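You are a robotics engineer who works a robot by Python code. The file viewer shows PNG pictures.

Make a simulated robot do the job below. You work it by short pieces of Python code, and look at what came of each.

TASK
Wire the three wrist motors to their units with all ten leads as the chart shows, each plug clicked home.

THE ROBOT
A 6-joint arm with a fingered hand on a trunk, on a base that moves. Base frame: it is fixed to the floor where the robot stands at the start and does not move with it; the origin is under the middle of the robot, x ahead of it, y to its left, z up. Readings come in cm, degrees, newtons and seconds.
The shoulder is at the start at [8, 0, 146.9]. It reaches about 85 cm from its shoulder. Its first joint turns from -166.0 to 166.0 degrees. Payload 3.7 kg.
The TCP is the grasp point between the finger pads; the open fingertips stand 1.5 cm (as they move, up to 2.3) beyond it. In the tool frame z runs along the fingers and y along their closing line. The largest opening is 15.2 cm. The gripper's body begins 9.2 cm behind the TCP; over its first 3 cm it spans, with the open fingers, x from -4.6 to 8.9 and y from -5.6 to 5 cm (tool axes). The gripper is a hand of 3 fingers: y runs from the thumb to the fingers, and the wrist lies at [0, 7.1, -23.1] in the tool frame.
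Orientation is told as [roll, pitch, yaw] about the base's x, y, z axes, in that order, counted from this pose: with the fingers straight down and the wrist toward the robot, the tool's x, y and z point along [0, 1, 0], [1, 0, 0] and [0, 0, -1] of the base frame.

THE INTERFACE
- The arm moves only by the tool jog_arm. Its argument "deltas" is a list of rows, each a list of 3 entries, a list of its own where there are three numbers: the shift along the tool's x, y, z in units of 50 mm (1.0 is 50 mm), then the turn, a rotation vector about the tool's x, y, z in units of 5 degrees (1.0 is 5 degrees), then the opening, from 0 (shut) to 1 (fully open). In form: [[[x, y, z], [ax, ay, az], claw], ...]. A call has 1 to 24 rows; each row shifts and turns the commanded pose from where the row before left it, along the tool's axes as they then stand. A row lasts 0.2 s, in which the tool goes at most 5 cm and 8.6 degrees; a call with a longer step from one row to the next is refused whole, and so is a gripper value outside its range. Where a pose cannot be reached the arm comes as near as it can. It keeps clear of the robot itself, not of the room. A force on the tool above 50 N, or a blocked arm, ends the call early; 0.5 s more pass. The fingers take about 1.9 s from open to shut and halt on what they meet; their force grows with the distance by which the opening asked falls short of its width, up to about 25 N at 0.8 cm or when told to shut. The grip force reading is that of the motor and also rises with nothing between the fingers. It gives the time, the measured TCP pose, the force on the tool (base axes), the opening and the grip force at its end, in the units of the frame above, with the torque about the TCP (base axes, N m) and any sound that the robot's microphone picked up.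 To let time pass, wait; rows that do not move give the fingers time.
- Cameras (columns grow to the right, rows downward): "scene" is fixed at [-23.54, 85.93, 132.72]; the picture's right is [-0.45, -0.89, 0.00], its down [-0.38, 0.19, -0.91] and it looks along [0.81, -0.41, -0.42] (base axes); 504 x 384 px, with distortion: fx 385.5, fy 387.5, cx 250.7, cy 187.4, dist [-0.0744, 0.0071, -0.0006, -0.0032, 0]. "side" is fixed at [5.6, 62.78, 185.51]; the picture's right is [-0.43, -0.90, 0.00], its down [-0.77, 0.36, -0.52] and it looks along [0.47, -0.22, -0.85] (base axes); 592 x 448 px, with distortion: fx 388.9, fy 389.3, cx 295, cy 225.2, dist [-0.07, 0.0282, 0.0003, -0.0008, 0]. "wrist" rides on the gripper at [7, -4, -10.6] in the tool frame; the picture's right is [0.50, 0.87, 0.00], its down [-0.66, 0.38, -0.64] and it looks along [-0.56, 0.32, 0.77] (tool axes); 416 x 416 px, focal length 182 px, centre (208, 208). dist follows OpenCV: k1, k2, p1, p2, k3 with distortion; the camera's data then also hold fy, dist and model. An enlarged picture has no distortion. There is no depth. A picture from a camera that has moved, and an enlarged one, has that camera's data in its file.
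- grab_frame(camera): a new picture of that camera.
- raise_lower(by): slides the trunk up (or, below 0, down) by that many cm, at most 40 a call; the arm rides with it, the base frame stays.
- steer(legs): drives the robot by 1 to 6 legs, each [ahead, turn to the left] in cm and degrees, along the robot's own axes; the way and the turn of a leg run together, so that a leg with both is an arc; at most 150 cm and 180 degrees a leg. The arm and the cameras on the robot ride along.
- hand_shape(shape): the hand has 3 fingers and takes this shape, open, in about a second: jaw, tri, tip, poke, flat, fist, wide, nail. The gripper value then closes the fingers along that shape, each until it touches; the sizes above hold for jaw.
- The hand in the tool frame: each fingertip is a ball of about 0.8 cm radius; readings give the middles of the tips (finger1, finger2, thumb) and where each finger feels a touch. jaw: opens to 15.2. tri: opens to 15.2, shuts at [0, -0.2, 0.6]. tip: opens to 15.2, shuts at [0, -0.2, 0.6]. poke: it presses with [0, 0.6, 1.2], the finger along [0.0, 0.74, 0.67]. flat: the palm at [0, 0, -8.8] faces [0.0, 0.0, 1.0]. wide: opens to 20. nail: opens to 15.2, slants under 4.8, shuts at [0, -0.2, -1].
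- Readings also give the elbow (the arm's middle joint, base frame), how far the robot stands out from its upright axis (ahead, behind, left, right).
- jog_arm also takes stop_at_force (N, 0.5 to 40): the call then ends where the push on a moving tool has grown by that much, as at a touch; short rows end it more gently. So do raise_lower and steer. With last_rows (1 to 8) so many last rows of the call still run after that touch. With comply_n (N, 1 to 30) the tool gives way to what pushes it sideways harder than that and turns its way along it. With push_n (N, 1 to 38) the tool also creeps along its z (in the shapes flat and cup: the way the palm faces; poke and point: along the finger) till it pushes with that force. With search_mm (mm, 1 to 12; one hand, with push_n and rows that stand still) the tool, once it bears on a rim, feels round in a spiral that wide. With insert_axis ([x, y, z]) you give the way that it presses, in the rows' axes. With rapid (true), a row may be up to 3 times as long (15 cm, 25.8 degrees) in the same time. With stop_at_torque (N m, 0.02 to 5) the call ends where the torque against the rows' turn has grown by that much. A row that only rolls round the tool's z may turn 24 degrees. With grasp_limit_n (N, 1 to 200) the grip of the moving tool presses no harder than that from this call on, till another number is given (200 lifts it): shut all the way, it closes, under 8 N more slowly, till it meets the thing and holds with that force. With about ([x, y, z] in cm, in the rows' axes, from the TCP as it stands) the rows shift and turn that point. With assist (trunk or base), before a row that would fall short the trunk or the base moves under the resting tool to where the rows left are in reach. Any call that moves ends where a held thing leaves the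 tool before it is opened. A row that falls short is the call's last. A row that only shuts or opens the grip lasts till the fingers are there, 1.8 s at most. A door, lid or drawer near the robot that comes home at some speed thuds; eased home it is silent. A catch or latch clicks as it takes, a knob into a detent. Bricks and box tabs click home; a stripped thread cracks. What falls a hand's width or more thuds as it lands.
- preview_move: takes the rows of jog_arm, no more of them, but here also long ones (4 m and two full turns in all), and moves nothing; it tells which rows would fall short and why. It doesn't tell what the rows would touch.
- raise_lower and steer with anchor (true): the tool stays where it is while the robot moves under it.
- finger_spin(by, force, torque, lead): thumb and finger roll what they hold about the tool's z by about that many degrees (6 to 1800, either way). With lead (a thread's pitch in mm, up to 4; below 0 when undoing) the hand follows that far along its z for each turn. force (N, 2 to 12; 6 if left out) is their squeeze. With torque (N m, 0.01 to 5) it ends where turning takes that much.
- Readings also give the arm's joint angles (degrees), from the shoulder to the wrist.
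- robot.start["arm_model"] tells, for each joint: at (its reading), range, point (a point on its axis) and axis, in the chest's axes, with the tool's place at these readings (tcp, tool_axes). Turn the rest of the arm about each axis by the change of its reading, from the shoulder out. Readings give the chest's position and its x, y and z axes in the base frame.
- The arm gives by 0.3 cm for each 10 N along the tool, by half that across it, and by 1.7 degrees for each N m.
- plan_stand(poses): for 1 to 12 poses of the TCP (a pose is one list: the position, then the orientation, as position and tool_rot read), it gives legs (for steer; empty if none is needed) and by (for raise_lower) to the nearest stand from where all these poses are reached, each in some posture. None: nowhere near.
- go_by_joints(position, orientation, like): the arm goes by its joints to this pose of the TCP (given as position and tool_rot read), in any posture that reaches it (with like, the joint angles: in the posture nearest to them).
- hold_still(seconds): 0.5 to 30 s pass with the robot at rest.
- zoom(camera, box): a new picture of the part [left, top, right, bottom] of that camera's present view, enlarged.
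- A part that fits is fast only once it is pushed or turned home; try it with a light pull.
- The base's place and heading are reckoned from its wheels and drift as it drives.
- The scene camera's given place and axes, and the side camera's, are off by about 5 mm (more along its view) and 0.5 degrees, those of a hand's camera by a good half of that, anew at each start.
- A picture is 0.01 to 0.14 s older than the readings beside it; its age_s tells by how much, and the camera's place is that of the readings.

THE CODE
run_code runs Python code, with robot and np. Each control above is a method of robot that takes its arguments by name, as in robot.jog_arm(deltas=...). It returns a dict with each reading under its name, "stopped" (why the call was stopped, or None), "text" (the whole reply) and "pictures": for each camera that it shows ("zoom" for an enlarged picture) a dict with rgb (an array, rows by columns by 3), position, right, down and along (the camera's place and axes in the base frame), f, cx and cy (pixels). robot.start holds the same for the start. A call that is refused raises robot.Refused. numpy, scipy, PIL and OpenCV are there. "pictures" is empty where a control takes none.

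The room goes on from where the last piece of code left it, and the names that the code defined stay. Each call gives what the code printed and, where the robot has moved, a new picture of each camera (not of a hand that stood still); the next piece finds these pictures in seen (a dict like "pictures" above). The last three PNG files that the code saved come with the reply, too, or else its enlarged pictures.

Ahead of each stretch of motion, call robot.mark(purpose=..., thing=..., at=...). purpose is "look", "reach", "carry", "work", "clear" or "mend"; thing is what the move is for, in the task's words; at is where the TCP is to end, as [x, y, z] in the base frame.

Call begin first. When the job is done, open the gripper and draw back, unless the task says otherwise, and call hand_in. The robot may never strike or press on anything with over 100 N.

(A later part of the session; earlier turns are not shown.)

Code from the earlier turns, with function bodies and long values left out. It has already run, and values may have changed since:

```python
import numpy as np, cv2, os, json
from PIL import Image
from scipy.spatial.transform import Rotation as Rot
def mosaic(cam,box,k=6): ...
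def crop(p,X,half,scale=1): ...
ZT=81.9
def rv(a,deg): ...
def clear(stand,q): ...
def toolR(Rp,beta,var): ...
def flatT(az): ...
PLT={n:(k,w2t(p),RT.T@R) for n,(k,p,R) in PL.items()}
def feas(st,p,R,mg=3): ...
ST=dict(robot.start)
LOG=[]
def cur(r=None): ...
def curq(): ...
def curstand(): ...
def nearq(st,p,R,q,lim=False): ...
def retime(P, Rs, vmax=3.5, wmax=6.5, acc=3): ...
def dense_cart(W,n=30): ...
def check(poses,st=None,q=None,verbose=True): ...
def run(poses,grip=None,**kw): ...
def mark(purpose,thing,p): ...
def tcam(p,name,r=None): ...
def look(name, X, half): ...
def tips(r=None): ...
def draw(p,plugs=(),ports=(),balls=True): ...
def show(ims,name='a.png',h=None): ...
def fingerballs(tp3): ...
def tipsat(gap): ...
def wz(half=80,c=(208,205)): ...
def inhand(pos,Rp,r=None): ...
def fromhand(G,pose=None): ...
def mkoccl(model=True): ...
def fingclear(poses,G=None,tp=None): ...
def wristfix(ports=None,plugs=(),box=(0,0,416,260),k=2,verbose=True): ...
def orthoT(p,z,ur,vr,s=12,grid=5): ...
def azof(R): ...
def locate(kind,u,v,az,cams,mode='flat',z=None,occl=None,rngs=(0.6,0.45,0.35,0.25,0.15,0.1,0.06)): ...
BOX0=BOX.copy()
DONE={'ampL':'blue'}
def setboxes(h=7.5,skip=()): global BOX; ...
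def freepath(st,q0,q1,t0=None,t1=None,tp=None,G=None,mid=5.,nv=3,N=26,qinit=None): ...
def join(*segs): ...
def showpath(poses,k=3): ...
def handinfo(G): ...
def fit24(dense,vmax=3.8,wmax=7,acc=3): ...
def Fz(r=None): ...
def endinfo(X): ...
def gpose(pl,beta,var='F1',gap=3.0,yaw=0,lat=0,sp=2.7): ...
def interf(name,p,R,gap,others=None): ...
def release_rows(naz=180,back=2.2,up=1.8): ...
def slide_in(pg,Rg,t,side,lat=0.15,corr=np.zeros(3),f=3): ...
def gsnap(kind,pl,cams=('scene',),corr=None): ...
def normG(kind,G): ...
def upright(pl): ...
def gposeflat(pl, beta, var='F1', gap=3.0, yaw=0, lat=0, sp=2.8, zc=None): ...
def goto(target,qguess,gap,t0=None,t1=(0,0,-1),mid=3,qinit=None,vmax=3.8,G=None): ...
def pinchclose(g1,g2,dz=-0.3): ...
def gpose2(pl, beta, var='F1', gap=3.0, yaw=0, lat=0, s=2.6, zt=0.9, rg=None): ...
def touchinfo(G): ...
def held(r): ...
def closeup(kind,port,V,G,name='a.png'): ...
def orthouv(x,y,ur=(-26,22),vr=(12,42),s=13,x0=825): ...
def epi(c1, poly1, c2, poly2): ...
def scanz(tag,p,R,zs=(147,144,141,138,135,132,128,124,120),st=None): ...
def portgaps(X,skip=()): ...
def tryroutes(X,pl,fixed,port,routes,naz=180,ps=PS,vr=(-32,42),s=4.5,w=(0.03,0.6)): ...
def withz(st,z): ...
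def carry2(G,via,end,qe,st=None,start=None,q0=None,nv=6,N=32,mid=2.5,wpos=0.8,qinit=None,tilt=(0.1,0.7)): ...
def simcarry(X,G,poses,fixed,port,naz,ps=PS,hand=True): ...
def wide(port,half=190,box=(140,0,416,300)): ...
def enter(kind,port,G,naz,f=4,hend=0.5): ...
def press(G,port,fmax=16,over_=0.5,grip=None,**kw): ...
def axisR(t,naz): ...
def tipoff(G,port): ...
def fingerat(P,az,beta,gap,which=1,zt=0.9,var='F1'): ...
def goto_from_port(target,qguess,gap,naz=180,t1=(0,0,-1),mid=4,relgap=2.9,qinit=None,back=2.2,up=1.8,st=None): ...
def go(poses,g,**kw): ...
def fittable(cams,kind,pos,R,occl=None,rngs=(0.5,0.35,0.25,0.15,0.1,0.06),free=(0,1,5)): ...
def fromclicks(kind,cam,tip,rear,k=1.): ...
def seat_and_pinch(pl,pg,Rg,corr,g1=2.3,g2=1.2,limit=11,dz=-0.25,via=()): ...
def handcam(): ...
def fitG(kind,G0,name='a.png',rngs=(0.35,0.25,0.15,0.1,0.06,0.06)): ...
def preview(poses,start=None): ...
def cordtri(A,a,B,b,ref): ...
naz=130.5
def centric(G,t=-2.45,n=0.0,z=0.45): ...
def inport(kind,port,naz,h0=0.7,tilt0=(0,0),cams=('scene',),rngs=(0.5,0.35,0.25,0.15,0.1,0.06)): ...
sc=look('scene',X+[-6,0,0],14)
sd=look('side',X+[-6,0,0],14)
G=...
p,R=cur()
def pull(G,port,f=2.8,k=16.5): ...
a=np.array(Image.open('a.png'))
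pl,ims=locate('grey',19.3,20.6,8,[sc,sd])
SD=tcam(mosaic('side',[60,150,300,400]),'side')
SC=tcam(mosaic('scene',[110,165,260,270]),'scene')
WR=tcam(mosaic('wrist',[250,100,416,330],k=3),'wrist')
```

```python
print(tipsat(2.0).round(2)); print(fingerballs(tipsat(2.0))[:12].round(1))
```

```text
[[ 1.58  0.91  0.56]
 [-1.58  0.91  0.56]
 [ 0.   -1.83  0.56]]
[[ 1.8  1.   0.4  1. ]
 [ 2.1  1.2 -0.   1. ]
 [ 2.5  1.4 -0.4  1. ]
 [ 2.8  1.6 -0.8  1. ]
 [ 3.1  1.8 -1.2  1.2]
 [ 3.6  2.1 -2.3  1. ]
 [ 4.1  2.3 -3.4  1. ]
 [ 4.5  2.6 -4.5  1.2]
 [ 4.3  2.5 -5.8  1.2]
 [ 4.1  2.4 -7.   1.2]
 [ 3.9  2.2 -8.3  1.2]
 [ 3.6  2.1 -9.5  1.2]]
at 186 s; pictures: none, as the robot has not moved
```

```python
def toolfromtips(P2,Pt,az,beta,gap):
    # finger2 tip at P2, thumb tip at Pt (directions only); pinch line fixed, hand axis perpendicular to it
    T=tipsat(gap); x=(Pt-P2)/np.linalg.norm(Pt-P2); t=np.cross(x,[0,0,1.]); t/=np.linalg.norm(t); n=np.cross(t,x)
    Rp=np.stack([x,n,t],1); Rt,a_,b_=toolR(Rp,beta,'F1'); return (P2+Pt)/2-Rt@(T[1]+T[2])/2,Rt
setboxes(); st=curstand(); pl=PLT['Y1b']; kind,pos,Rp=pl
AMP=BOX0[4:5]
def boxd(P,B): d=np.maximum(B[0::2]-P,P-B[1::2]); return np.linalg.norm(np.maximum(d,0),axis=1)+np.minimum(d.max(1),0)
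for s in(1.2,2.0):
  for yaw in(-15,-25,-35):
    for beta in(40,50,60,70):
        c=pos-s*Rp[:,2]; x=flatT(azof(Rp)+yaw)[:,0]; k=1/np.cos(np.radians(yaw))
        P2=c-x*1.15*k+[0,0,1.12]; Pt=c+x*1.55*k+[0,0,0.2]; gap=(np.linalg.norm(P2-Pt)/1.732-0.83)*2
        p,R=toolfromtips(P2,Pt,0,beta,gap); B=fingerballs(tipsat(gap+0.5)); P=B[:,:3]@R.T+p
        da=(boxd(P,BOX0[4])-B[:,3]).min(); dp=(boxd(P,BOX0[1])-B[:,3])[13:24].min(); dt=(P[:,2]-B[:,3]-ZT)[25:].min()
        o=''
        for z in(143.4,135,128):
            for q in feas(withz(st,z),p,R,mg=2):
                if abs(q[0])<100 and q[1]>-20 and q[4]<0: o+=' %d%s h%.1f'%(z,q.round().astype(int).tolist(),clear(withz(st,z),q)[0])
        print(s,yaw,beta,'gap %.1f amp %.1f plate %.1f table %.1f'%(gap,da,dp,dt),o.replace(', ',','))
```

```text
1.2 -15 40 gap 1.7 amp -0.8 plate 0.1 table -0.1  143[37,23,51,18,-50,40] h2.1 135[37,19,77,15,-70,47] h2.1 128[37,20,90,14,-85,51] h2.1
1.2 -15 50 gap 1.7 amp -0.6 plate 0.2 table -0.0  143[37,30,44,16,-58,47] h2.4 135[37,26,71,14,-79,53] h2.4 128[37,27,84,14,-93,57] h2.4
1.2 -15 60 gap 1.7 amp -0.4 plate 0.3 table 0.1  143[37,43,23,17,-58,50] h2.6 135[37,34,60,15,-85,58] h2.6 128[37,34,74,15,-99,62] h2.6
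1.2 -15 70 gap 1.7 amp -0.3 plate 0.4 table 0.2  135[37,44,42,16,-86,61] h2.7 128[37,43,59,16,-102,66] h2.7
1.2 -25 40 gap 1.9 amp 0.1 plate 0.1 table -0.1  143[34,25,49,12,-45,56] h3.4 135[34,20,75,10,-67,61] h3.4 128[34,21,88,9,-81,63] h3.4
1.2 -25 50 gap 1.9 amp 0.1 plate 0.2 table 0.0  143[35,32,41,14,-54,60] h3.4 135[35,27,69,11,-76,65] h3.4 128[35,28,82,11,-90,68] h3.4
1.2 -25 60 gap 1.9 amp 0.2 plate 0.3 table 0.1  135[36,35,58,14,-82,69] h3.2 128[36,35,72,14,-96,72] h3.2
1.2 -25 70 gap 1.9 amp 0.2 plate 0.4 table 0.2  135[37,45,39,17,-82,71] h3.0 128[37,44,58,17,-98,76] h3.0
1.2 -35 40 gap 2.3 amp 0.4 plate 0.0 table -0.1  143[32,27,44,6,-41,72] h4.4 135[32,22,72,4,-63,75] h4.4 128[32,23,86,4,-78,76] h4.4
1.2 -35 50 gap 2.3 amp 0.5 plate 0.2 table 0.0  143[33,34,36,11,-49,72] h4.1 135[33,28,66,9,-72,77] h4.1 128[33,29,80,8,-86,79] h4.1
1.2 -35 60 gap 2.3 amp 0.5 plate 0.3 table 0.1  135[35,36,56,13,-77,79] h3.6 128[35,36,70,13,-92,82] h3.6
1.2 -35 70 gap 2.3 amp 0.5 plate 0.4 table 0.3  135[37,46,38,18,-78,80] h3.1 128[37,45,57,17,-94,85] h3.1
2.0 -15 40 gap 1.7 amp -0.9 plate 0.1 table -0.1  143[37,21,54,18,-51,41] h2.0 135[37,17,79,15,-71,47] h2.0 128[37,19,92,14,-85,51] h2.0
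2.0 -15 50 gap 1.7 amp -0.7 plate 0.2 table -0.0  143[37,28,48,16,-60,48] h2.3 135[37,24,73,14,-80,54] h2.3 128[37,25,86,14,-94,57] h2.3
2.0 -15 60 gap 1.7 amp -0.5 plate 0.3 table 0.1  143[37,38,33,16,-63,52] h2.5 135[37,32,63,15,-87,59] h2.5 128[37,33,77,15,-101,62] h2.5
2.0 -15 70 gap 1.7 amp -0.4 plate 0.4 table 0.2  135[38,42,47,16,-89,62] h2.6 128[38,41,63,16,-104,66] h2.6
2.0 -25 40 gap 1.9 amp -0.1 plate 0.1 table -0.1  143[34,22,52,12,-47,56] h3.3 135[34,19,77,10,-68,61] h3.3 128[34,20,91,9,-82,63] h3.3
2.0 -25 50 gap 1.9 amp -0.0 plate 0.2 table 0.0  143[35,29,46,13,-56,60] h3.2 135[35,25,71,11,-77,65] h3.2 128[35,26,84,11,-91,68] h3.2
2.0 -25 60 gap 1.9 amp 0.0 plate 0.3 table 0.1  143[36,40,28,16,-58,62] h3.1 135[36,33,62,14,-83,69] h3.1 128[36,34,75,14,-97,73] h3.1
2.0 -25 70 gap 1.9 amp 0.1 plate 0.4 table 0.2  135[37,43,45,17,-85,71] h2.9 128[37,42,61,17,-100,76] h2.9
2.0 -35 40 gap 2.3 amp 0.3 plate 0.0 table -0.1  143[32,25,48,6,-43,72] h4.3 135[32,20,74,4,-64,75] h4.3 128[32,21,88,4,-79,76] h4.3
2.0 -35 50 gap 2.3 amp 0.3 plate 0.2 table 0.0  143[33,31,42,10,-51,73] h4.0 135[33,27,69,8,-73,77] h4.0 128[33,28,82,8,-88,79] h4.0
2.0 -35 60 gap 2.3 amp 0.4 plate 0.3 table 0.1  143[35,44,20,16,-51,71] h3.5 135[35,34,60,13,-79,79] h3.5 128[35,35,73,13,-93,83] h3.5
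2.0 -35 70 gap 2.3 amp 0.3 plate 0.4 table 0.3  135[37,44,43,17,-81,81] h2.9 128[37,43,60,17,-96,85] h2.9
at 186 s; pictures: none, as the robot has not moved
```

```python
def canted(pl,s,yaw,beta,gap,dl=0.0,cant=18):
    kind,pos,Rp=pl; c=pos-s*Rp[:,2]; R2=flatT(azof(Rp)+yaw)@rv([0,0,1],-cant); Rt,a_,b_=toolR(R2,beta,'F1'); T=tipsat(gap)@Rt.T
    x=flatT(azof(Rp)+yaw)[:,0]; p=c+x*dl-(T[1]+T[2])/2; p[2]=ZT+0.92-T[2][2]; return p,Rt
pc,Rc=canted(pl,1.5,-30,45,2.8,dl=0.35); T=tipsat(2.8)@Rc.T+pc; print(T.round(2),Rc[:,2].round(2))
B=fingerballs(tipsat(2.8)); P=B[:,:3]@Rc.T+pc; print('amp',(boxd(P,BOX0[4])-B[:,3]).min().round(2),'plate',(boxd(P,BOX0[1])-B[:,3]).min().round(2),interf('Y1b',pc,Rc,2.8))
pre=(pc+[-0.3,0.6,2.2],Rc); print(feas(st,*pre),feas(st,pc,Rc))
p,R=cur(); n=np.array([np.cos(np.radians(120)),np.sin(np.radians(120)),0])
rel=[(p+[0,0,-0.15],R)]*2+[(p+[0,0,0.05]+0.05*n,R)]
a=(p+[0,0,0.05]+0.05*n,R); b=(p+1.7*n+[0,0,2.6],R)
q1=nearq(st,*b,curq()); q2=nearq(st,*pre,np.array([33,25,50,10,-50,65.])); print(q1.round(),q2.round()); setboxes(h=9)
seg=freepath(st,q1,q2,t0=[0.1,1,0.7],t1=[0.3,-0.3,-1],tp=tipsat(2.8),mid=4); D=join(dense_cart([a,b]),seg)
ps_=retime(*D,vmax=4.3,wmax=8,acc=2.5); poses=rel+ps_; c=check(poses); showpath(poses,2); print(c['Q'][::2].round().astype(int).tolist()); print(fingclear(poses[7:-3],tp=tipsat(2.8))); preview(poses)
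```

```text
[[20.64 20.7  85.67]
 [17.53 19.12 84.01]
 [18.82 22.56 82.82]] [ 0.59 -0.45 -0.67]
amp 0.31 plate 0.17 {'Y1b': [0.16, 0.61]}
[array([ 31.873321  ,  26.09926249,  54.61759581,   7.18616121,
       -56.19855314,  69.21785877])] [array([ 32.7098685 ,  28.84950646,  44.66991756,   8.3593193 ,
       -49.17657609,  66.97903488])]
[  14.  -18.  122.  -65. -115.  -57.] [ 32.  26.  55.   7. -56.  69.]
  rows 31 margins [132.  48.   5. 100.  -0.  92.] hand 2.0 arm 11.2 maxdq 11 end [ 32.  26.  55.   7. -56.  69.]
   [[-13, 12, 93], [-13, 12, 93], [-14, 14, 95], [-14, 17, 96], [-13, 21, 99], [-8, 26, 101], [-2, 29, 99], [2, 30, 97], [5, 31, 95], [8, 31, 93], [9, 30, 92], [11, 29, 91], [12, 28, 90], [14, 26, 89], [16, 24, 89], [18, 22, 87]]
[[19, -18, 116, -62, -108, -54], [19, -18, 116, -63, -108, -54], [15, -18, 124, -62, -115, -60], [22, -17, 133, -48, -115, -71], [29, -15, 141, -34, -115, -79], [30, -10, 139, -20, -112, -73], [26, -5, 128, -17, -107, -51], [23, -2, 117, -16, -102, -30], [20, 2, 107, -15, -97, -10], [19, 5, 98, -13, -91, 8], [19, 7, 91, -10, -86, 24], [20, 10, 85, -7, -80, 39], [22, 13, 80, -2, -75, 51], [25, 16, 75, 3, -69, 61], [30, 20, 68, 8, -62, 69], [32, 26, 55, 7, -56, 69]]
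2.75
   preview: every row is in reach
at 186 s; pictures: scene, wrist, side
```

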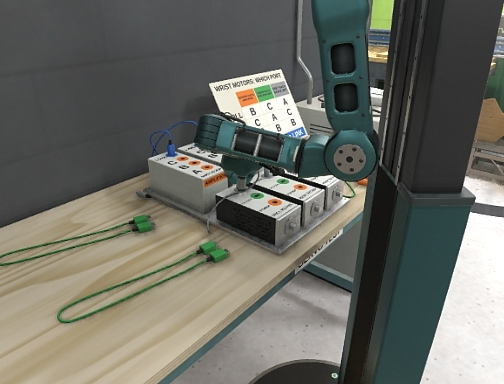

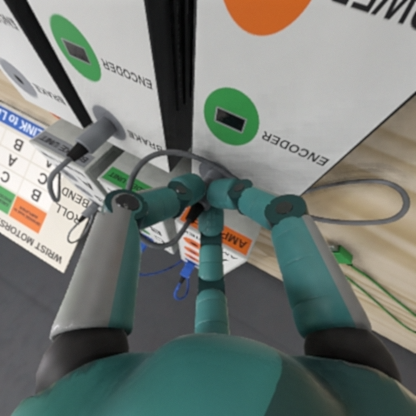

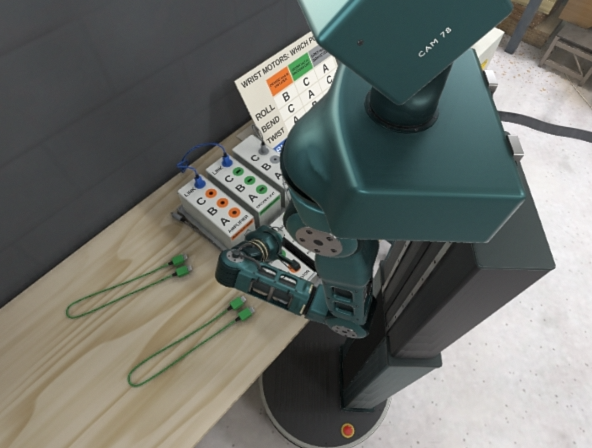

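```python
p1=rel+retime(*dense_cart([a,b]),vmax=1.3,acc=1); p2=fit24(seg); print(len(p1),len(p2))
mark('clear','grey plug in ROLL BRAKE port',b[0]); r=run(p1,grip=3.0/15.2,grasp_limit_n=200)
if not r['stopped']:
    mark('reach','second plug of the grey ROLL lead',pre[0]); r=run(p2,grip=2.8/15.2)
    c_,wc=wristfix(ports=[],plugs=[PLT['Y1b']]) if False else (None,None)
    w=wz(75); sc=look('scene',pl[1],8)
    show([draw(w,[pl],[],True),draw(crop(sc,pl[1],130,2),[pl],[],True)],h=520); print(tips().round(2))
```

```text
6 27
t=188.0 tcp [-13.81  13.26  95.36] F [0.8 0.4 0.2] gap 3.03 ff 0.0 q [  14  -18  122  -65 -115  -58] zc 143.45 | joints allow a turn about the tool's z of: [0.0, -20.0]
   left [-0.02 -0.03 -0.07] 0.2
t=193.3 tcp [15.08 25.17 89.04] F [0.  1.1 0.4] gap 2.78 ff 0.0 q [ 27  17  73   6 -66  65] zc 143.31 | joints allow a turn about the tool's z of: [70.0, -260.0]
t=194.4 tcp [18.29 21.55 86.92] F [-0.  -0.1  0.7] gap 2.78 ff 0.0 q [ 32  26  55   8 -57  69] zc 143.47 | joints allow a turn about the tool's z of: [60.0, -50.0]
   left [ 0.07  0.1  -0.18] 0.26
[[20.32 21.23 88.  ]
 [17.24 19.59 86.44]
 [18.46 23.01 85.15]]
at 194 s; pictures: scene, wrist, side, a.png
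```

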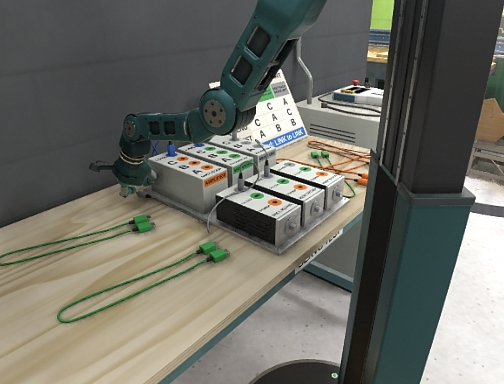

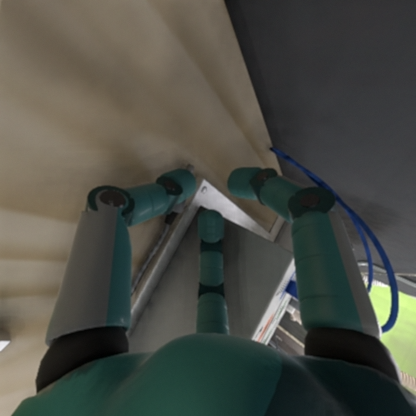

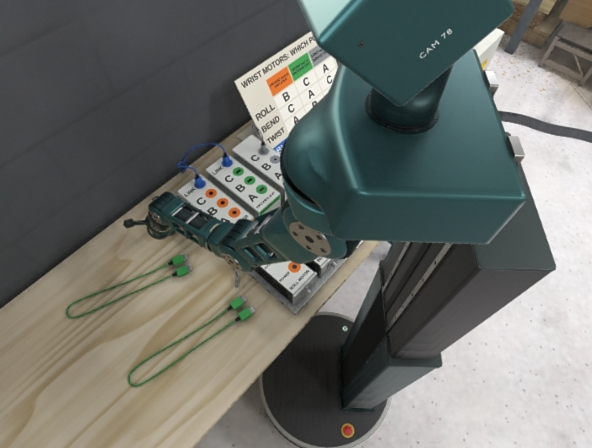

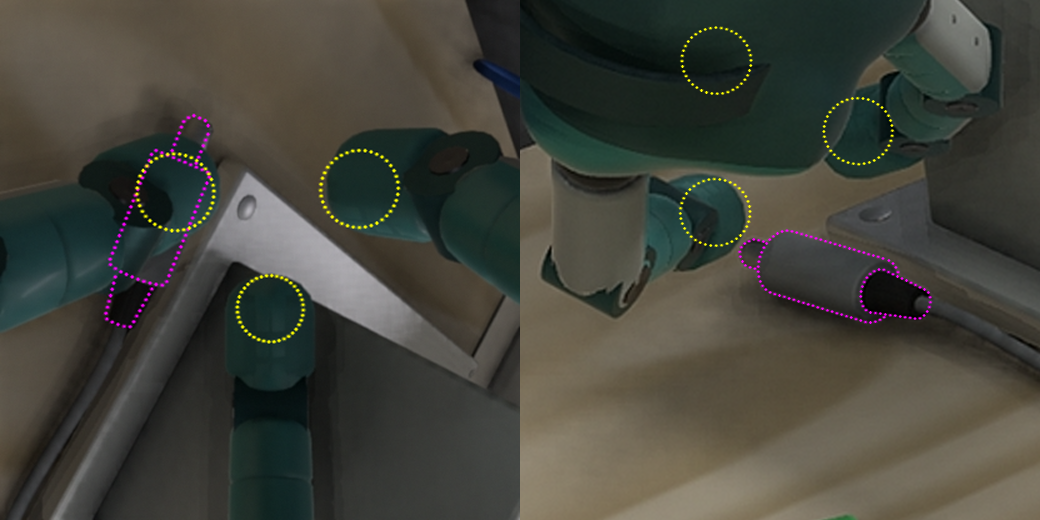

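```python
mark('reach','second plug of the grey ROLL lead',pc)
poses=retime(*dense_cart([cur(),(pc+[0,0.05,0.9],Rc),(pc+[0,0,0.2],Rc)]),vmax=0.6,acc=1)+[(pc+[0,0,z],Rc) for z in(0.05,-0.1,-0.25)]
r=run(poses,stop_at_force=2.5); print(tips().round(2))
w=wz(62); sc=look('scene',pl[1],8); show([draw(w,[pl],[],True),draw(crop(sc,pl[1],110,2),[pl],[],True)],h=480)
```

```text
t=197.1 tcp [18.75 21.03 84.31] F [-0.1 -0.3  2.2] gap 2.74 ff 0.1 q [ 32  30  43   8 -48  68] zc 143.47 | touch: [-, -, [-0.49, -2.32, 1.51]] ; joints allow a turn about the tool's z of: [50.0, -30.0] ; stopped in row 7: the force on the tool changed by as much as was asked; the commanded pose now lies on the row's line, as far along as the tool got
   left [-0.08  0.02 -0.02] 0.62
[[20.78 20.7  85.41]
 [17.68 19.08 83.84]
 [18.96 22.49 82.67]]
at 197 s; pictures: scene, wrist, side, a.png
```

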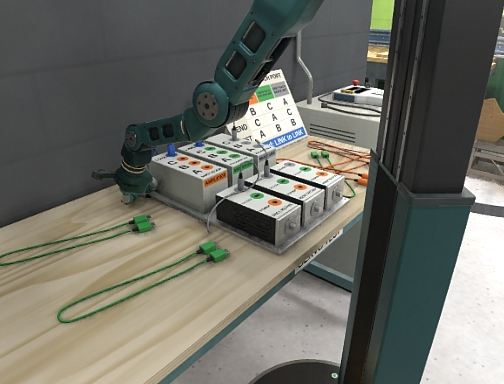

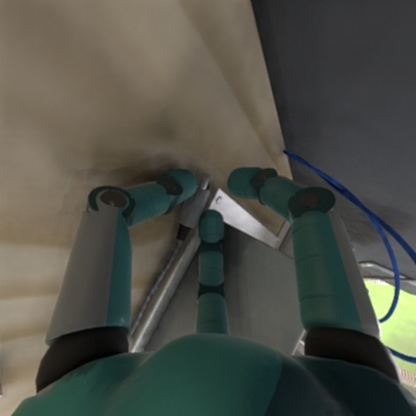

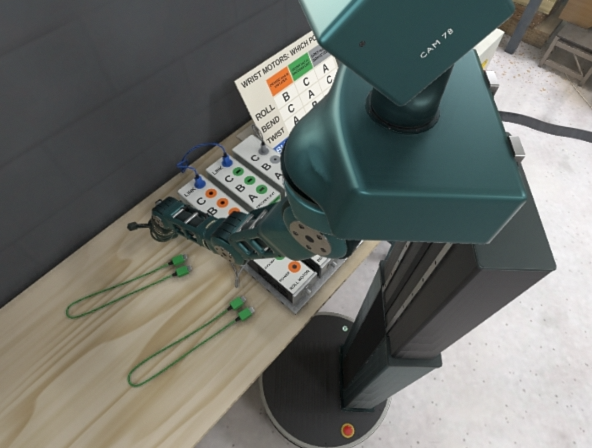

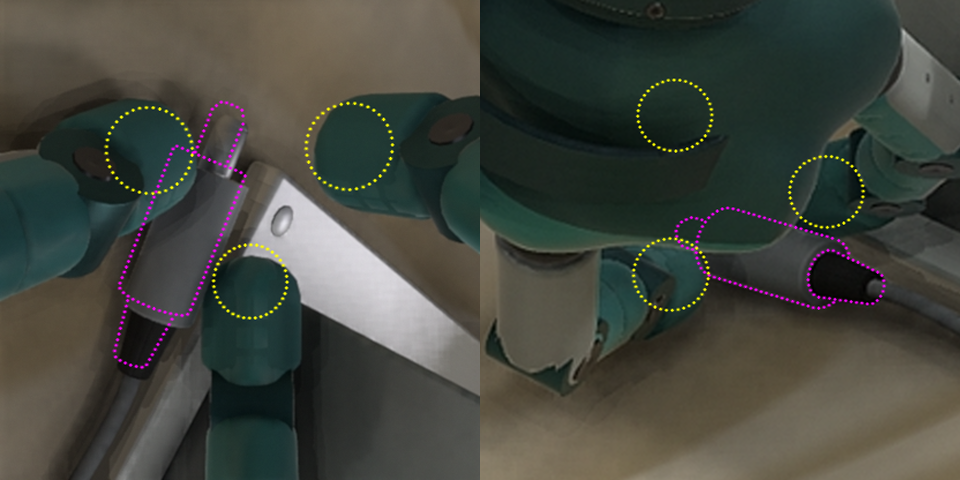

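```python
p,R=cur(); t=Rp[:,2]; t=pl[2][:,2]
poses=[(p-0.4*t+[0,0,0.03],R),(p-0.8*t+[0,0.05,0.0],R)]+[(p-0.8*t+[0,0.05,-0.12],R)]+[(p-0.8*t+[0,0.05,-0.2],R)]*3
r=run(poses,grip=np.array([2.8,2.35,1.2,1.2,1.2,1.2])/15.2,grasp_limit_n=9); print(tips().round(2))
w=wz(62); sc=look('scene',pl[1],8); show([draw(w,[pl],[],True),draw(crop(sc,pl[1],110,2),[pl],[],True)],h=480)
```

```text
t=198.8 tcp [17.95 21.03 84.36] F [ 0.1 -1.   2.9] gap 1.69 ff 5.6 q [ 32  28  47   8 -49  68] zc 143.4 | mean force: [0.38, -0.55, 2.91] ; touch: [-, [-1.15, -0.03, 1.06], [-0.52, -1.32, 1.29]] ; joints allow a turn about the tool's z of: [50.0, -40.0]
   left [ 0.02 -0.08 -0.25] 0.22
[[18.58 20.93 84.71]
 [17.4  20.03 84.05]
 [18.03 21.92 83.28]]
at 199 s; pictures: scene, wrist, side, a.png
```

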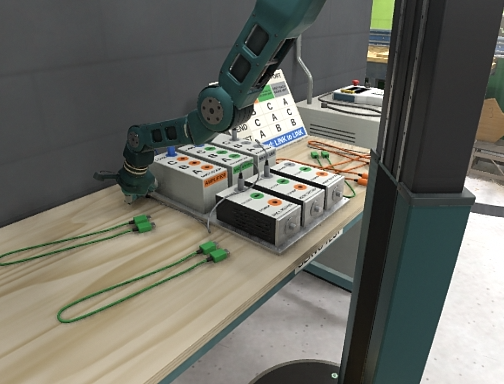

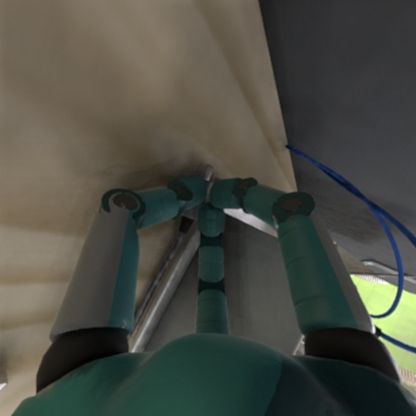

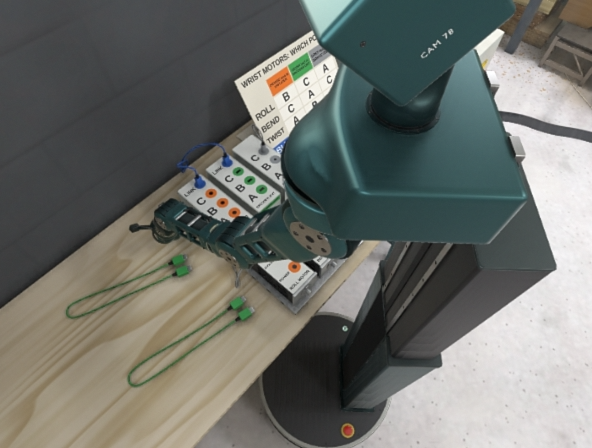

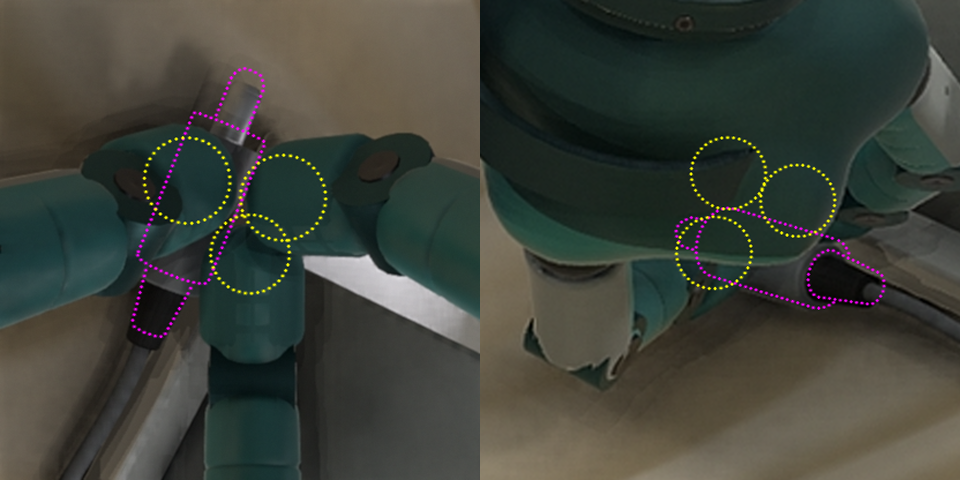

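```python
p,R=cur(); c0=np.array([17.7,20.46,82.63]); ax=flatT(azof(pl[2])-15)[:,2]
poses=[]
for s_ in (0.06,0.18,0.34,0.5,0.66,0.82,0.94,1.0):
    Q=Rot.from_rotvec(ax*np.radians(14*min(1,s_*1.2))).as_matrix()
    poses.append((c0+Q@(p-c0)+np.array([-0.3,4.6,0])*s_,Q@R))
T=np.array(ST['fingertips']); print([(T@x[1].T+x[0]).round(1)[1:].tolist() for x in poses[::7]]); check(poses)
B=fingerballs(T); print([round(float((boxd(B[:,:3]@x[1].T+x[0],BOX0[4])-B[:,3]).min()),1) for x in poses])
mark('work','slide the grey plug away from the base plate',poses[-1][0])
r=run(poses,stop_at_force=8); print(tips().round(2))
w=wz(75); sc=look('scene',pl[1]+[0,3,0],8); show([draw(w,[pl],[],False),draw(crop(sc,pl[1]+[0,3,0],130,2),[pl],[],False)],h=480)
```

```text
[[[17.4, 20.3, 84.0], [18.0, 22.2, 83.3]], [[17.1, 24.3, 83.9], [17.7, 26.3, 83.6]]]
  rows 8 margins [130.  91.  46. 140.  64. 105.] hand 4.3 arm 8.9 maxdq 3 end [ 33.  25.  53.  24. -50.  63.]
[1.2, 1.6, 2.2, 2.7, 3.2, 3.8, 4.3, 4.6]
t=201.2 tcp [17.73 25.28 84.44] F [-0.6 -2.5  3.5] gap 1.6 ff 8.8 q [ 33  25  52  24 -51  62] zc 143.4 | touch: [-, [-0.79, -0.07, 1.07], [-0.56, -1.35, 1.39]] ; joints allow a turn about the tool's z of: [120.0, -60.0]
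   left [-0.13 -0.09  0.01] 0.51
[[18.35 25.01 84.79]
 [17.21 24.5  83.87]
 [17.83 26.4  83.6 ]]
at 201 s; pictures: scene, wrist, side, a.png
```

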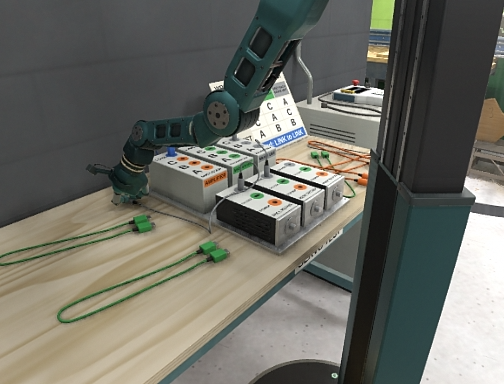

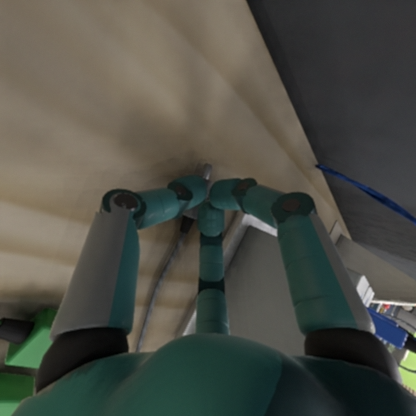

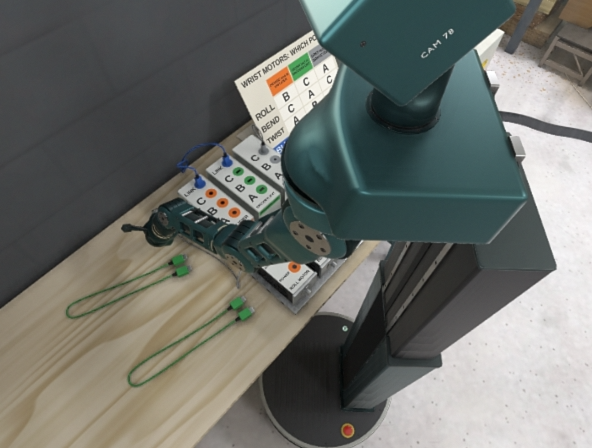

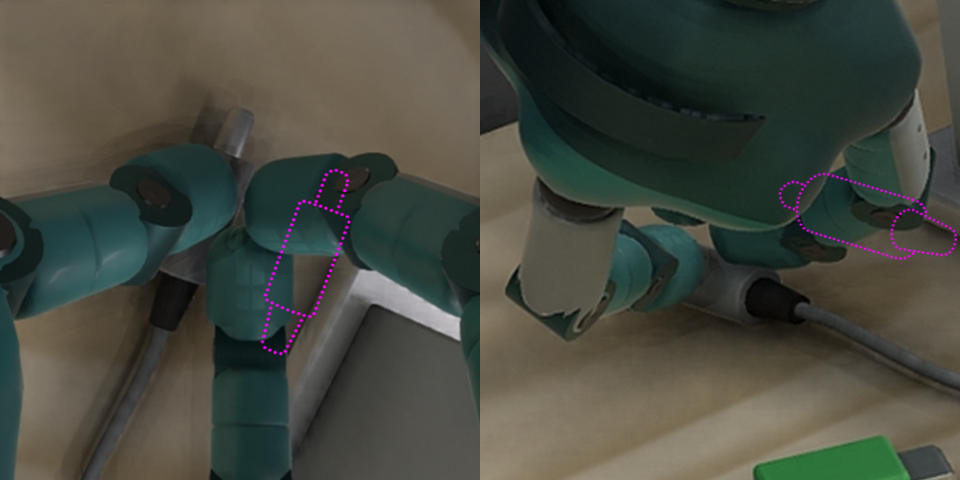

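```python
w=wz(62); sc=crop(look('scene',np.array([18,25,82.6]),6),np.array([18,25,82.6]),110,2)
pl0=('grey',np.array([19.25,25.3,82.63]),flatT(8))
plf,e=fittable([sc],*pl0,occl=mkoccl()); print(plf[1].round(2),azof(plf[2]),e)
plw,e=fittable([w],*pl0,occl=mkoccl()); print(plw[1].round(2),azof(plw[2]),e)
show([draw(w,[plw],[],False),draw(sc,[plf],[],False)],h=480)
for yaw in(0,-6,-12):
    pg,Rg=gpose2(plw,38,gap=2.3,s=2.5,yaw=yaw); q=nearq(curstand(),pg,Rg,curq()); print(yaw,q.round(),np.round(clear(curstand(),q),1),(tipsat(2.3)@Rg.T+pg).round(2).tolist())
```

```text
[19.17 25.5  82.63] 9.165938319789932 0.0036050473823501994
[19.   25.07 82.63] 8.933304352582484 0.004652006480373508
0 [ 46.  22.  48.  47. -61.   9.] [0.6 3.2] [[18.22, 24.95, 85.14], [16.68, 22.97, 82.8], [16.15, 26.36, 82.8]]
-6 [ 44.  20.  52.  46. -57.  17.] [1.6 3.2] [[18.24, 24.77, 85.14], [16.5, 22.97, 82.8], [16.33, 26.39, 82.8]]
-12 [ 41.  18.  55.  43. -52.  25.] [2.6 3.5] [[18.24, 24.59, 85.14], [16.32, 22.98, 82.8], [16.5, 26.4, 82.8]]
at 201 s; pictures: a.png
```

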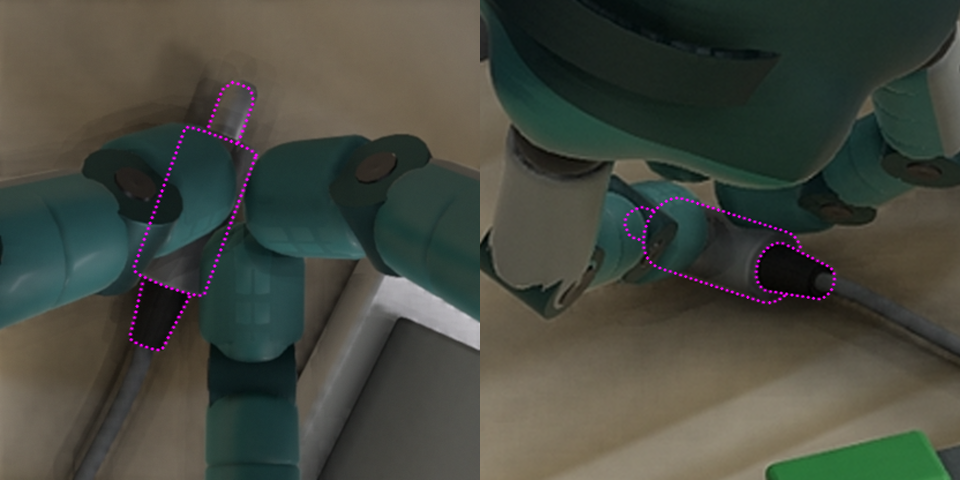

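```python
pl=('grey',np.array([19.1,25.4,82.63]),flatT(9)); pg,Rg=gpose2(pl,38,gap=2.3,s=2.45,yaw=-6)
p,R=cur(); W=[(p,R),(pg+[0,0,0.75],Rg)]
poses=[(p+[0,0,0.1],R)]+retime(*dense_cart([(p+[0,0,0.1],R),(pg+[0,0,0.7],Rg)]),vmax=0.6,wmax=7,acc=1.5); check(poses)
print([interf('x',*x,3.1) for x in poses[::2]],[(tipsat(3.1)@x[1].T+x[0])[1:,2].round(1).tolist() for x in poses])
mark('reach','second plug of the grey ROLL lead',pg); r=run(poses,grip=3.1/15.2,grasp_limit_n=200)
w=wz(62); sc=crop(look('scene',np.array([18,25,82.6]),6),np.array([18,25,82.6]),110,2)
plf,e=fittable([sc],*pl,occl=mkoccl()); print(plf[1].round(2),azof(plf[2]),e)
plw,e=fittable([w],pl[0],pl[1]+[0,0,0.12],pl[2],occl=mkoccl()); print(plw[1].round(2),azof(plw[2]),e); print(tips().round(2))
show([draw(w,[plw],[],False),draw(sc,[plf],[],False)],h=480)
```

```text
rows 6 margins [121.  86.  50. 119.  57. 109.] hand 2.2 arm 4.0 maxdq 10 end [ 43.  20.  54.  45. -58.  19.]
[{}, {}, {'Y1b': [0.56, 0.44]}] [[83.5, 83.2], [83.5, 83.2], [83.4, 83.2], [83.4, 83.3], [83.4, 83.3], [83.3, 83.3]]
t=204.2 tcp [16.64 24.89 84.4 ] F [-0.  -0.1 -0.1] gap 3.22 ff 0.1 q [ 44  19  54  46 -58  18] zc 143.42 | joints allow a turn about the tool's z of: [100.0, -230.0]
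   left [0.09 0.13 0.22] 0.55
[18.91 25.43 82.63] 10.555791433564723 0.0046571828558794395
[18.8  25.17 82.75] 10.870458336379402 0.006188857262945959
[[18.64 25.   85.91]
 [16.42 22.81 83.07]
 [16.18 26.97 83.01]]
at 204 s; pictures: scene, wrist, side, a.png
```

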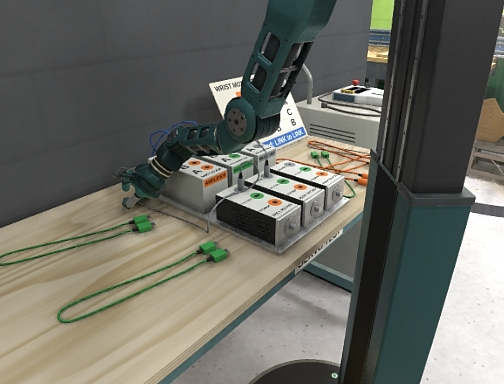

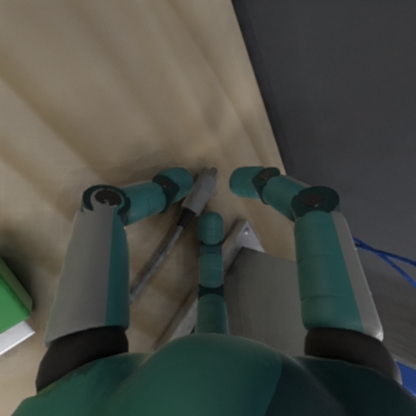

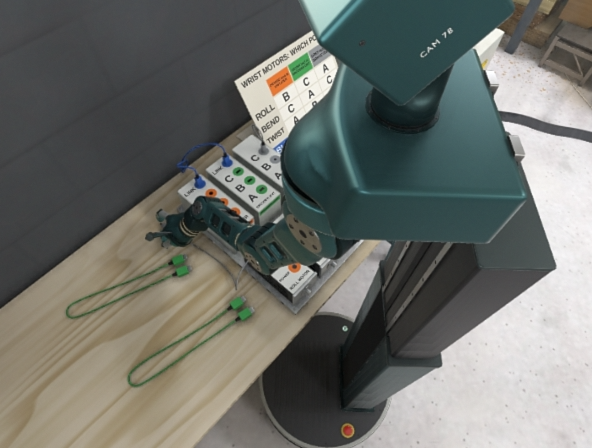

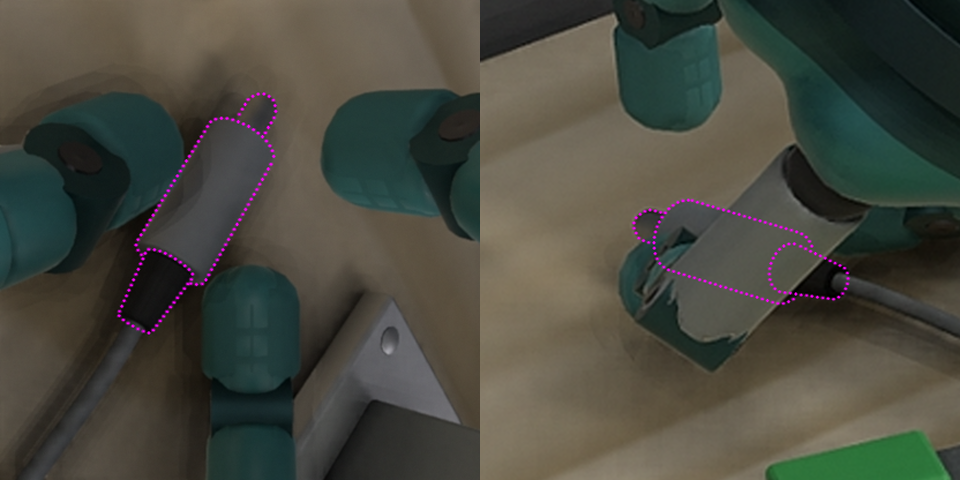

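```python
pl=('grey',np.array([18.85,25.3,82.63]),flatT(10.7)); PLT['Y1b']=pl; pg,Rg=gpose2(pl,38,gap=2.3,s=2.35,yaw=-7)
Rg=cur()[1]@Rot.from_rotvec(Rot.from_matrix(cur()[1].T@Rg).as_rotvec()).as_matrix()
ok=seat_and_pinch(pl,pg,Rg,np.zeros(3),g1=2.25,g2=1.2,limit=11)
if ok:
    G=normG('grey',inhand(pl[1]+[0,0,0.1],pl[2])); G=fitG('grey',G); print(fromhand(G)[0].round(2),tips().round(2))
```

```text
t=205.7 tcp [16.6  24.92 84.05] F [-0.6  0.8  2. ] gap 2.05 ff 5.3 q [ 44  20  52  45 -58  16] zc 143.43 | touch: [-, [-1.14, 0.04, 0.58], [-0.34, -1.11, 0.54]] ; joints allow a turn about the tool's z of: [100.0, -230.0] ; stopped in row 5: the force on the tool changed by as much as was asked; the commanded pose now lies on the row's line, as far along as the tool got
   left [-0.01 -0.06 -0.53] 0.3
   tips over table 1.40 [0.01 0.06 0.13]
   NOT DOWN
at 206 s; pictures: scene, wrist, side
```

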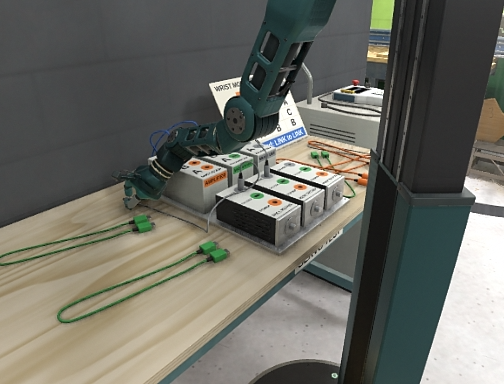

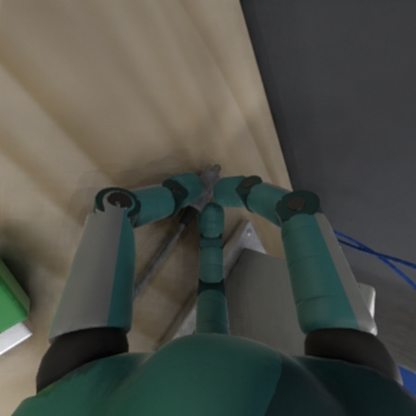

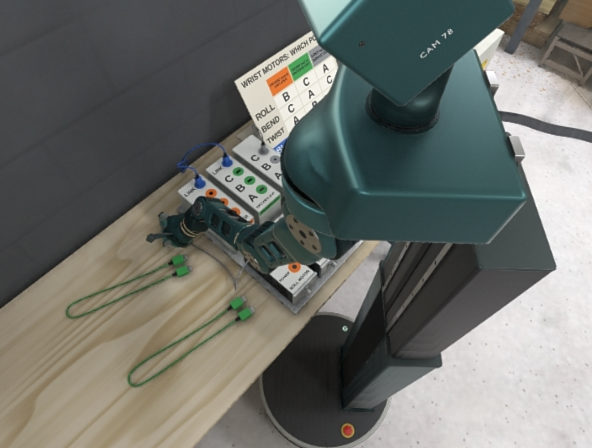

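```python
print(ST['fingertips'],tips().round(2))
for l in LOG:
    if 150<l['time']<156.5 or 100<l['time']<112 or 76<l['time']<82: print(l['time'],l['finger_gap'],l['finger_force'],l['force'],l['fingertips'],tips(l)[:,2].round(2),cur(l)[0].round(2))
```

```text
[[0.96, 0.44, 0.3], [-1.03, 0.63, 0.23], [0.05, -1.6, 0.49]] [[17.47 25.08 84.69]
 [16.49 23.85 83.46]
 [16.42 26.32 83.15]]
78.0 2.32 0.1 [0.2, 0.2, 3.1] [[1.77, 0.93, 0.56], [-1.67, 0.99, 0.68], [-0.05, -1.94, 0.56]] [85.14 82.75 82.76] [-7.56 21.43 83.91]
79.7 1.91 14.0 [-0.2, -0.3, 5.9] [[0.96, 0.46, 0.11], [-1.28, 0.67, 0.52], [-0.03, -1.54, 0.5]] [84.66 82.96 82.95] [-7.57 21.46 83.89]
81.8 1.88 10.0 [-0.2, 1.3, 0.1] [[0.53, 0.44, 0.1], [-1.28, 0.67, 0.52], [-0.03, -1.54, 0.5]] [86.52 85.12 85.11] [-7.56 21.54 86.05]
100.9 2.69 0.1 [0.1, 0.0, -0.4] [[1.93, 1.09, 0.59], [-1.83, 1.14, 0.6], [0.0, -2.24, 0.58]] [92.37 90.31 90.07] [-11.29  28.89  91.34]
101.9 2.69 0.1 [-0.9, -0.6, 0.5] [[1.93, 1.09, 0.59], [-1.83, 1.14, 0.6], [0.0, -2.24, 0.58]] [90.82 88.26 88.21] [-11.85  28.97  89.44]
103.0 2.69 0.0 [0.5, 0.9, 0.1] [[1.93, 1.09, 0.59], [-1.83, 1.14, 0.6], [0.0, -2.24, 0.58]] [87.23 84.67 84.62] [-11.91  28.98  85.85]
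105.3 2.7 0.1 [0.2, 0.2, 0.6] [[1.93, 1.09, 0.59], [-1.83, 1.14, 0.6], [-0.06, -2.07, 0.61]] [85.39 82.85 82.77] [-11.53  28.87  84.01]
106.7 1.99 17.2 [0.4, 0.9, 5.1] [[0.04, 0.03, -0.32], [-1.13, 0.61, 0.42], [0.03, -1.46, 0.36]] [84.06 83.04 83.04] [-11.6   28.97  83.82]
108.6 1.65 3.6 [0.0, -0.4, 0.7] [[0.76, 0.49, 0.31], [-1.16, 0.72, 0.58], [-0.01, -1.58, 0.55]] [85.12 83.74 83.63] [-11.69  28.78  84.6 ]
109.9 1.83 3.2 [-0.2, -0.8, 0.1] [[1.09, 0.58, 0.44], [-1.18, 0.71, 0.51], [-0.01, -1.58, 0.55]] [85.29 83.76 83.62] [-11.69  28.78  84.59]
150.5 2.92 0.1 [0.3, -0.2, -0.5] [[1.96, 1.16, 0.62], [-2.01, 1.13, 0.65], [-0.06, -2.26, 0.57]] [85.66 82.92 82.97] [16.44 27.04 84.25]
153.8 2.24 1.3 [-0.4, -0.1, 2.5] [[1.52, 0.79, 0.47], [-1.57, 0.86, 0.58], [0.08, -1.79, 0.47]] [84.84 82.67 82.82] [17.54 26.02 83.76]
154.9 1.97 11.1 [-0.4, 0.6, 2.3] [[0.49, 0.29, 0.11], [-1.34, 0.82, 0.49], [0.02, -1.44, 0.48]] [84.02 82.73 82.78] [17.67 26.03 83.63]
156.0 1.98 10.7 [0.3, -0.3, 0.1] [[0.42, 0.3, 0.02], [-1.34, 0.82, 0.49], [0.04, -1.62, 0.49]] [85.51 84.5  83.94] [17.62 25.75 85.11]
at 206 s; pictures: none, as the robot has not moved
```

```python
p,R=cur(); p=p+[0,0.1,0]
r=run([(p,R),(p,R)]+[(p+[0,0,-z],R) for z in(0.12,0.24,0.36,0.48)],grip=2.7/15.2,stop_at_force=3,grasp_limit_n=11); print(r['fingertips'],tips().round(2))
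if tips()[1:,2].mean()-ZT<0.98:
    p,R=cur(); r=run([(p+[0,0,-z],R) for z in(0.1,0.22,0.32,0.35,0.35,0.35)],grip=1.2/15.2,grasp_limit_n=11); print(r['fingertips'],tips().round(2))
    G=normG('grey',inhand(pl[1]+[0,0,0.1],pl[2])); G=fitG('grey',G); print(fromhand(G)[0].round(2))
```

```text
t=207.7 tcp [16.58 25.13 83.99] F [ 0.1 -0.1  2.4] gap 2.76 ff 0.1 q [ 43  20  52  46 -57  16] zc 143.42 | touch: [-, -, [-0.43, -2.32, 1.46]] ; joints allow a turn about the tool's z of: [100.0, -230.0] ; stopped in row 5: the force on the tool changed by as much as was asked; the commanded pose now lies on the row's line, as far along as the tool got
   left [ 0.01 -0.11 -0.42] 0.1
[[1.94, 1.13, 0.62], [-1.94, 1.11, 0.64], [0.06, -2.22, 0.55]] [[18.45 25.25 85.37]
 [16.53 23.19 82.71]
 [16.23 27.06 82.81]]
t=209.1 tcp [16.53 25.1  83.64] F [ 0.3 -0.   3.1] gap 1.59 ff 10.9 q [ 43  20  51  46 -57  16] zc 143.42 | mean force: [-0.68, 0.43, 3.53] ; touch: [[0.27, 0.01, 0.97], [-1.09, 0.26, 0.57], [-0.31, -0.94, 0.65]] ; joints allow a turn about the tool's z of: [100.0, -230.0]
   left [0.06 0.03 0.  ] 0.11
[[0.48, 0.34, 0.1], [-1.35, 0.79, 0.4], [-0.04, -1.42, 0.53]] [[16.97 25.08 84.04]
 [16.46 23.73 82.79]
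 [16.41 26.3  82.72]]
  tips in plug frame [[0.03, 1.45, -1.8], [-1.3, 0.34, -2.59], [1.21, 0.02, -2.14]] beta 40
  touches in plug frame [[0.07, 0.62, -1.33], [-0.75, 0.14, -2.41], [0.65, 0.01, -2.12]]
   res 0.006
[18.74 25.54 82.63]
at 209 s; pictures: scene, wrist, side, a.png
```

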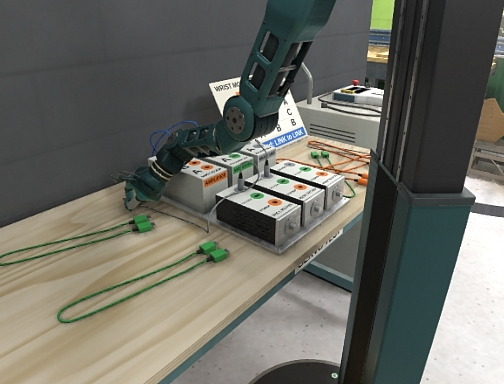

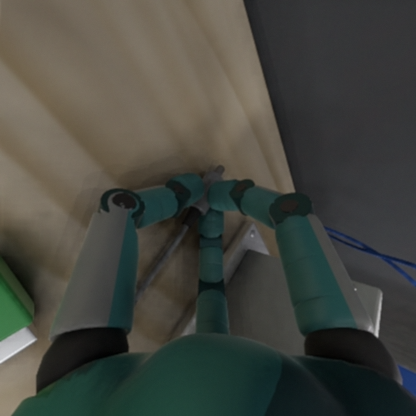

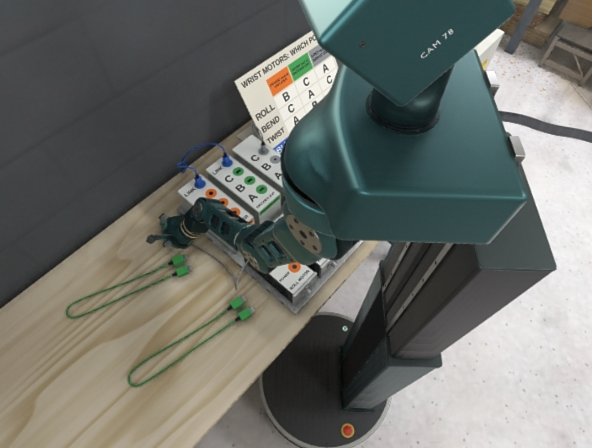

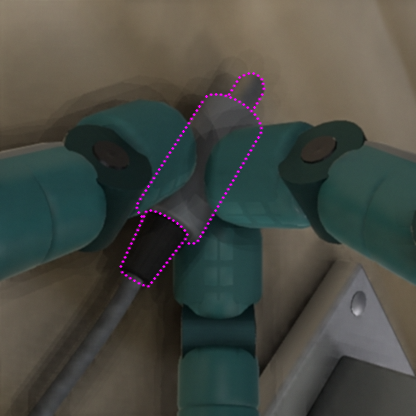

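```python
SC=tcam(mosaic('scene',[150,110,330,250]),'scene'); SD=tcam(mosaic('side',[170,100,330,300]),'side')
print(SC['rgb'].shape,SD['rgb'].shape)
Image.fromarray(draw(SC,[],['brkA','brkB','encA'],False)).save('a.png'); Image.fromarray(draw(SD,[],['brkA','brkB','encA'],False)).save('b.png')
```

```text
(838, 1080, 3) (1206, 962, 3)
at 209 s; pictures: a.png, b.png
```

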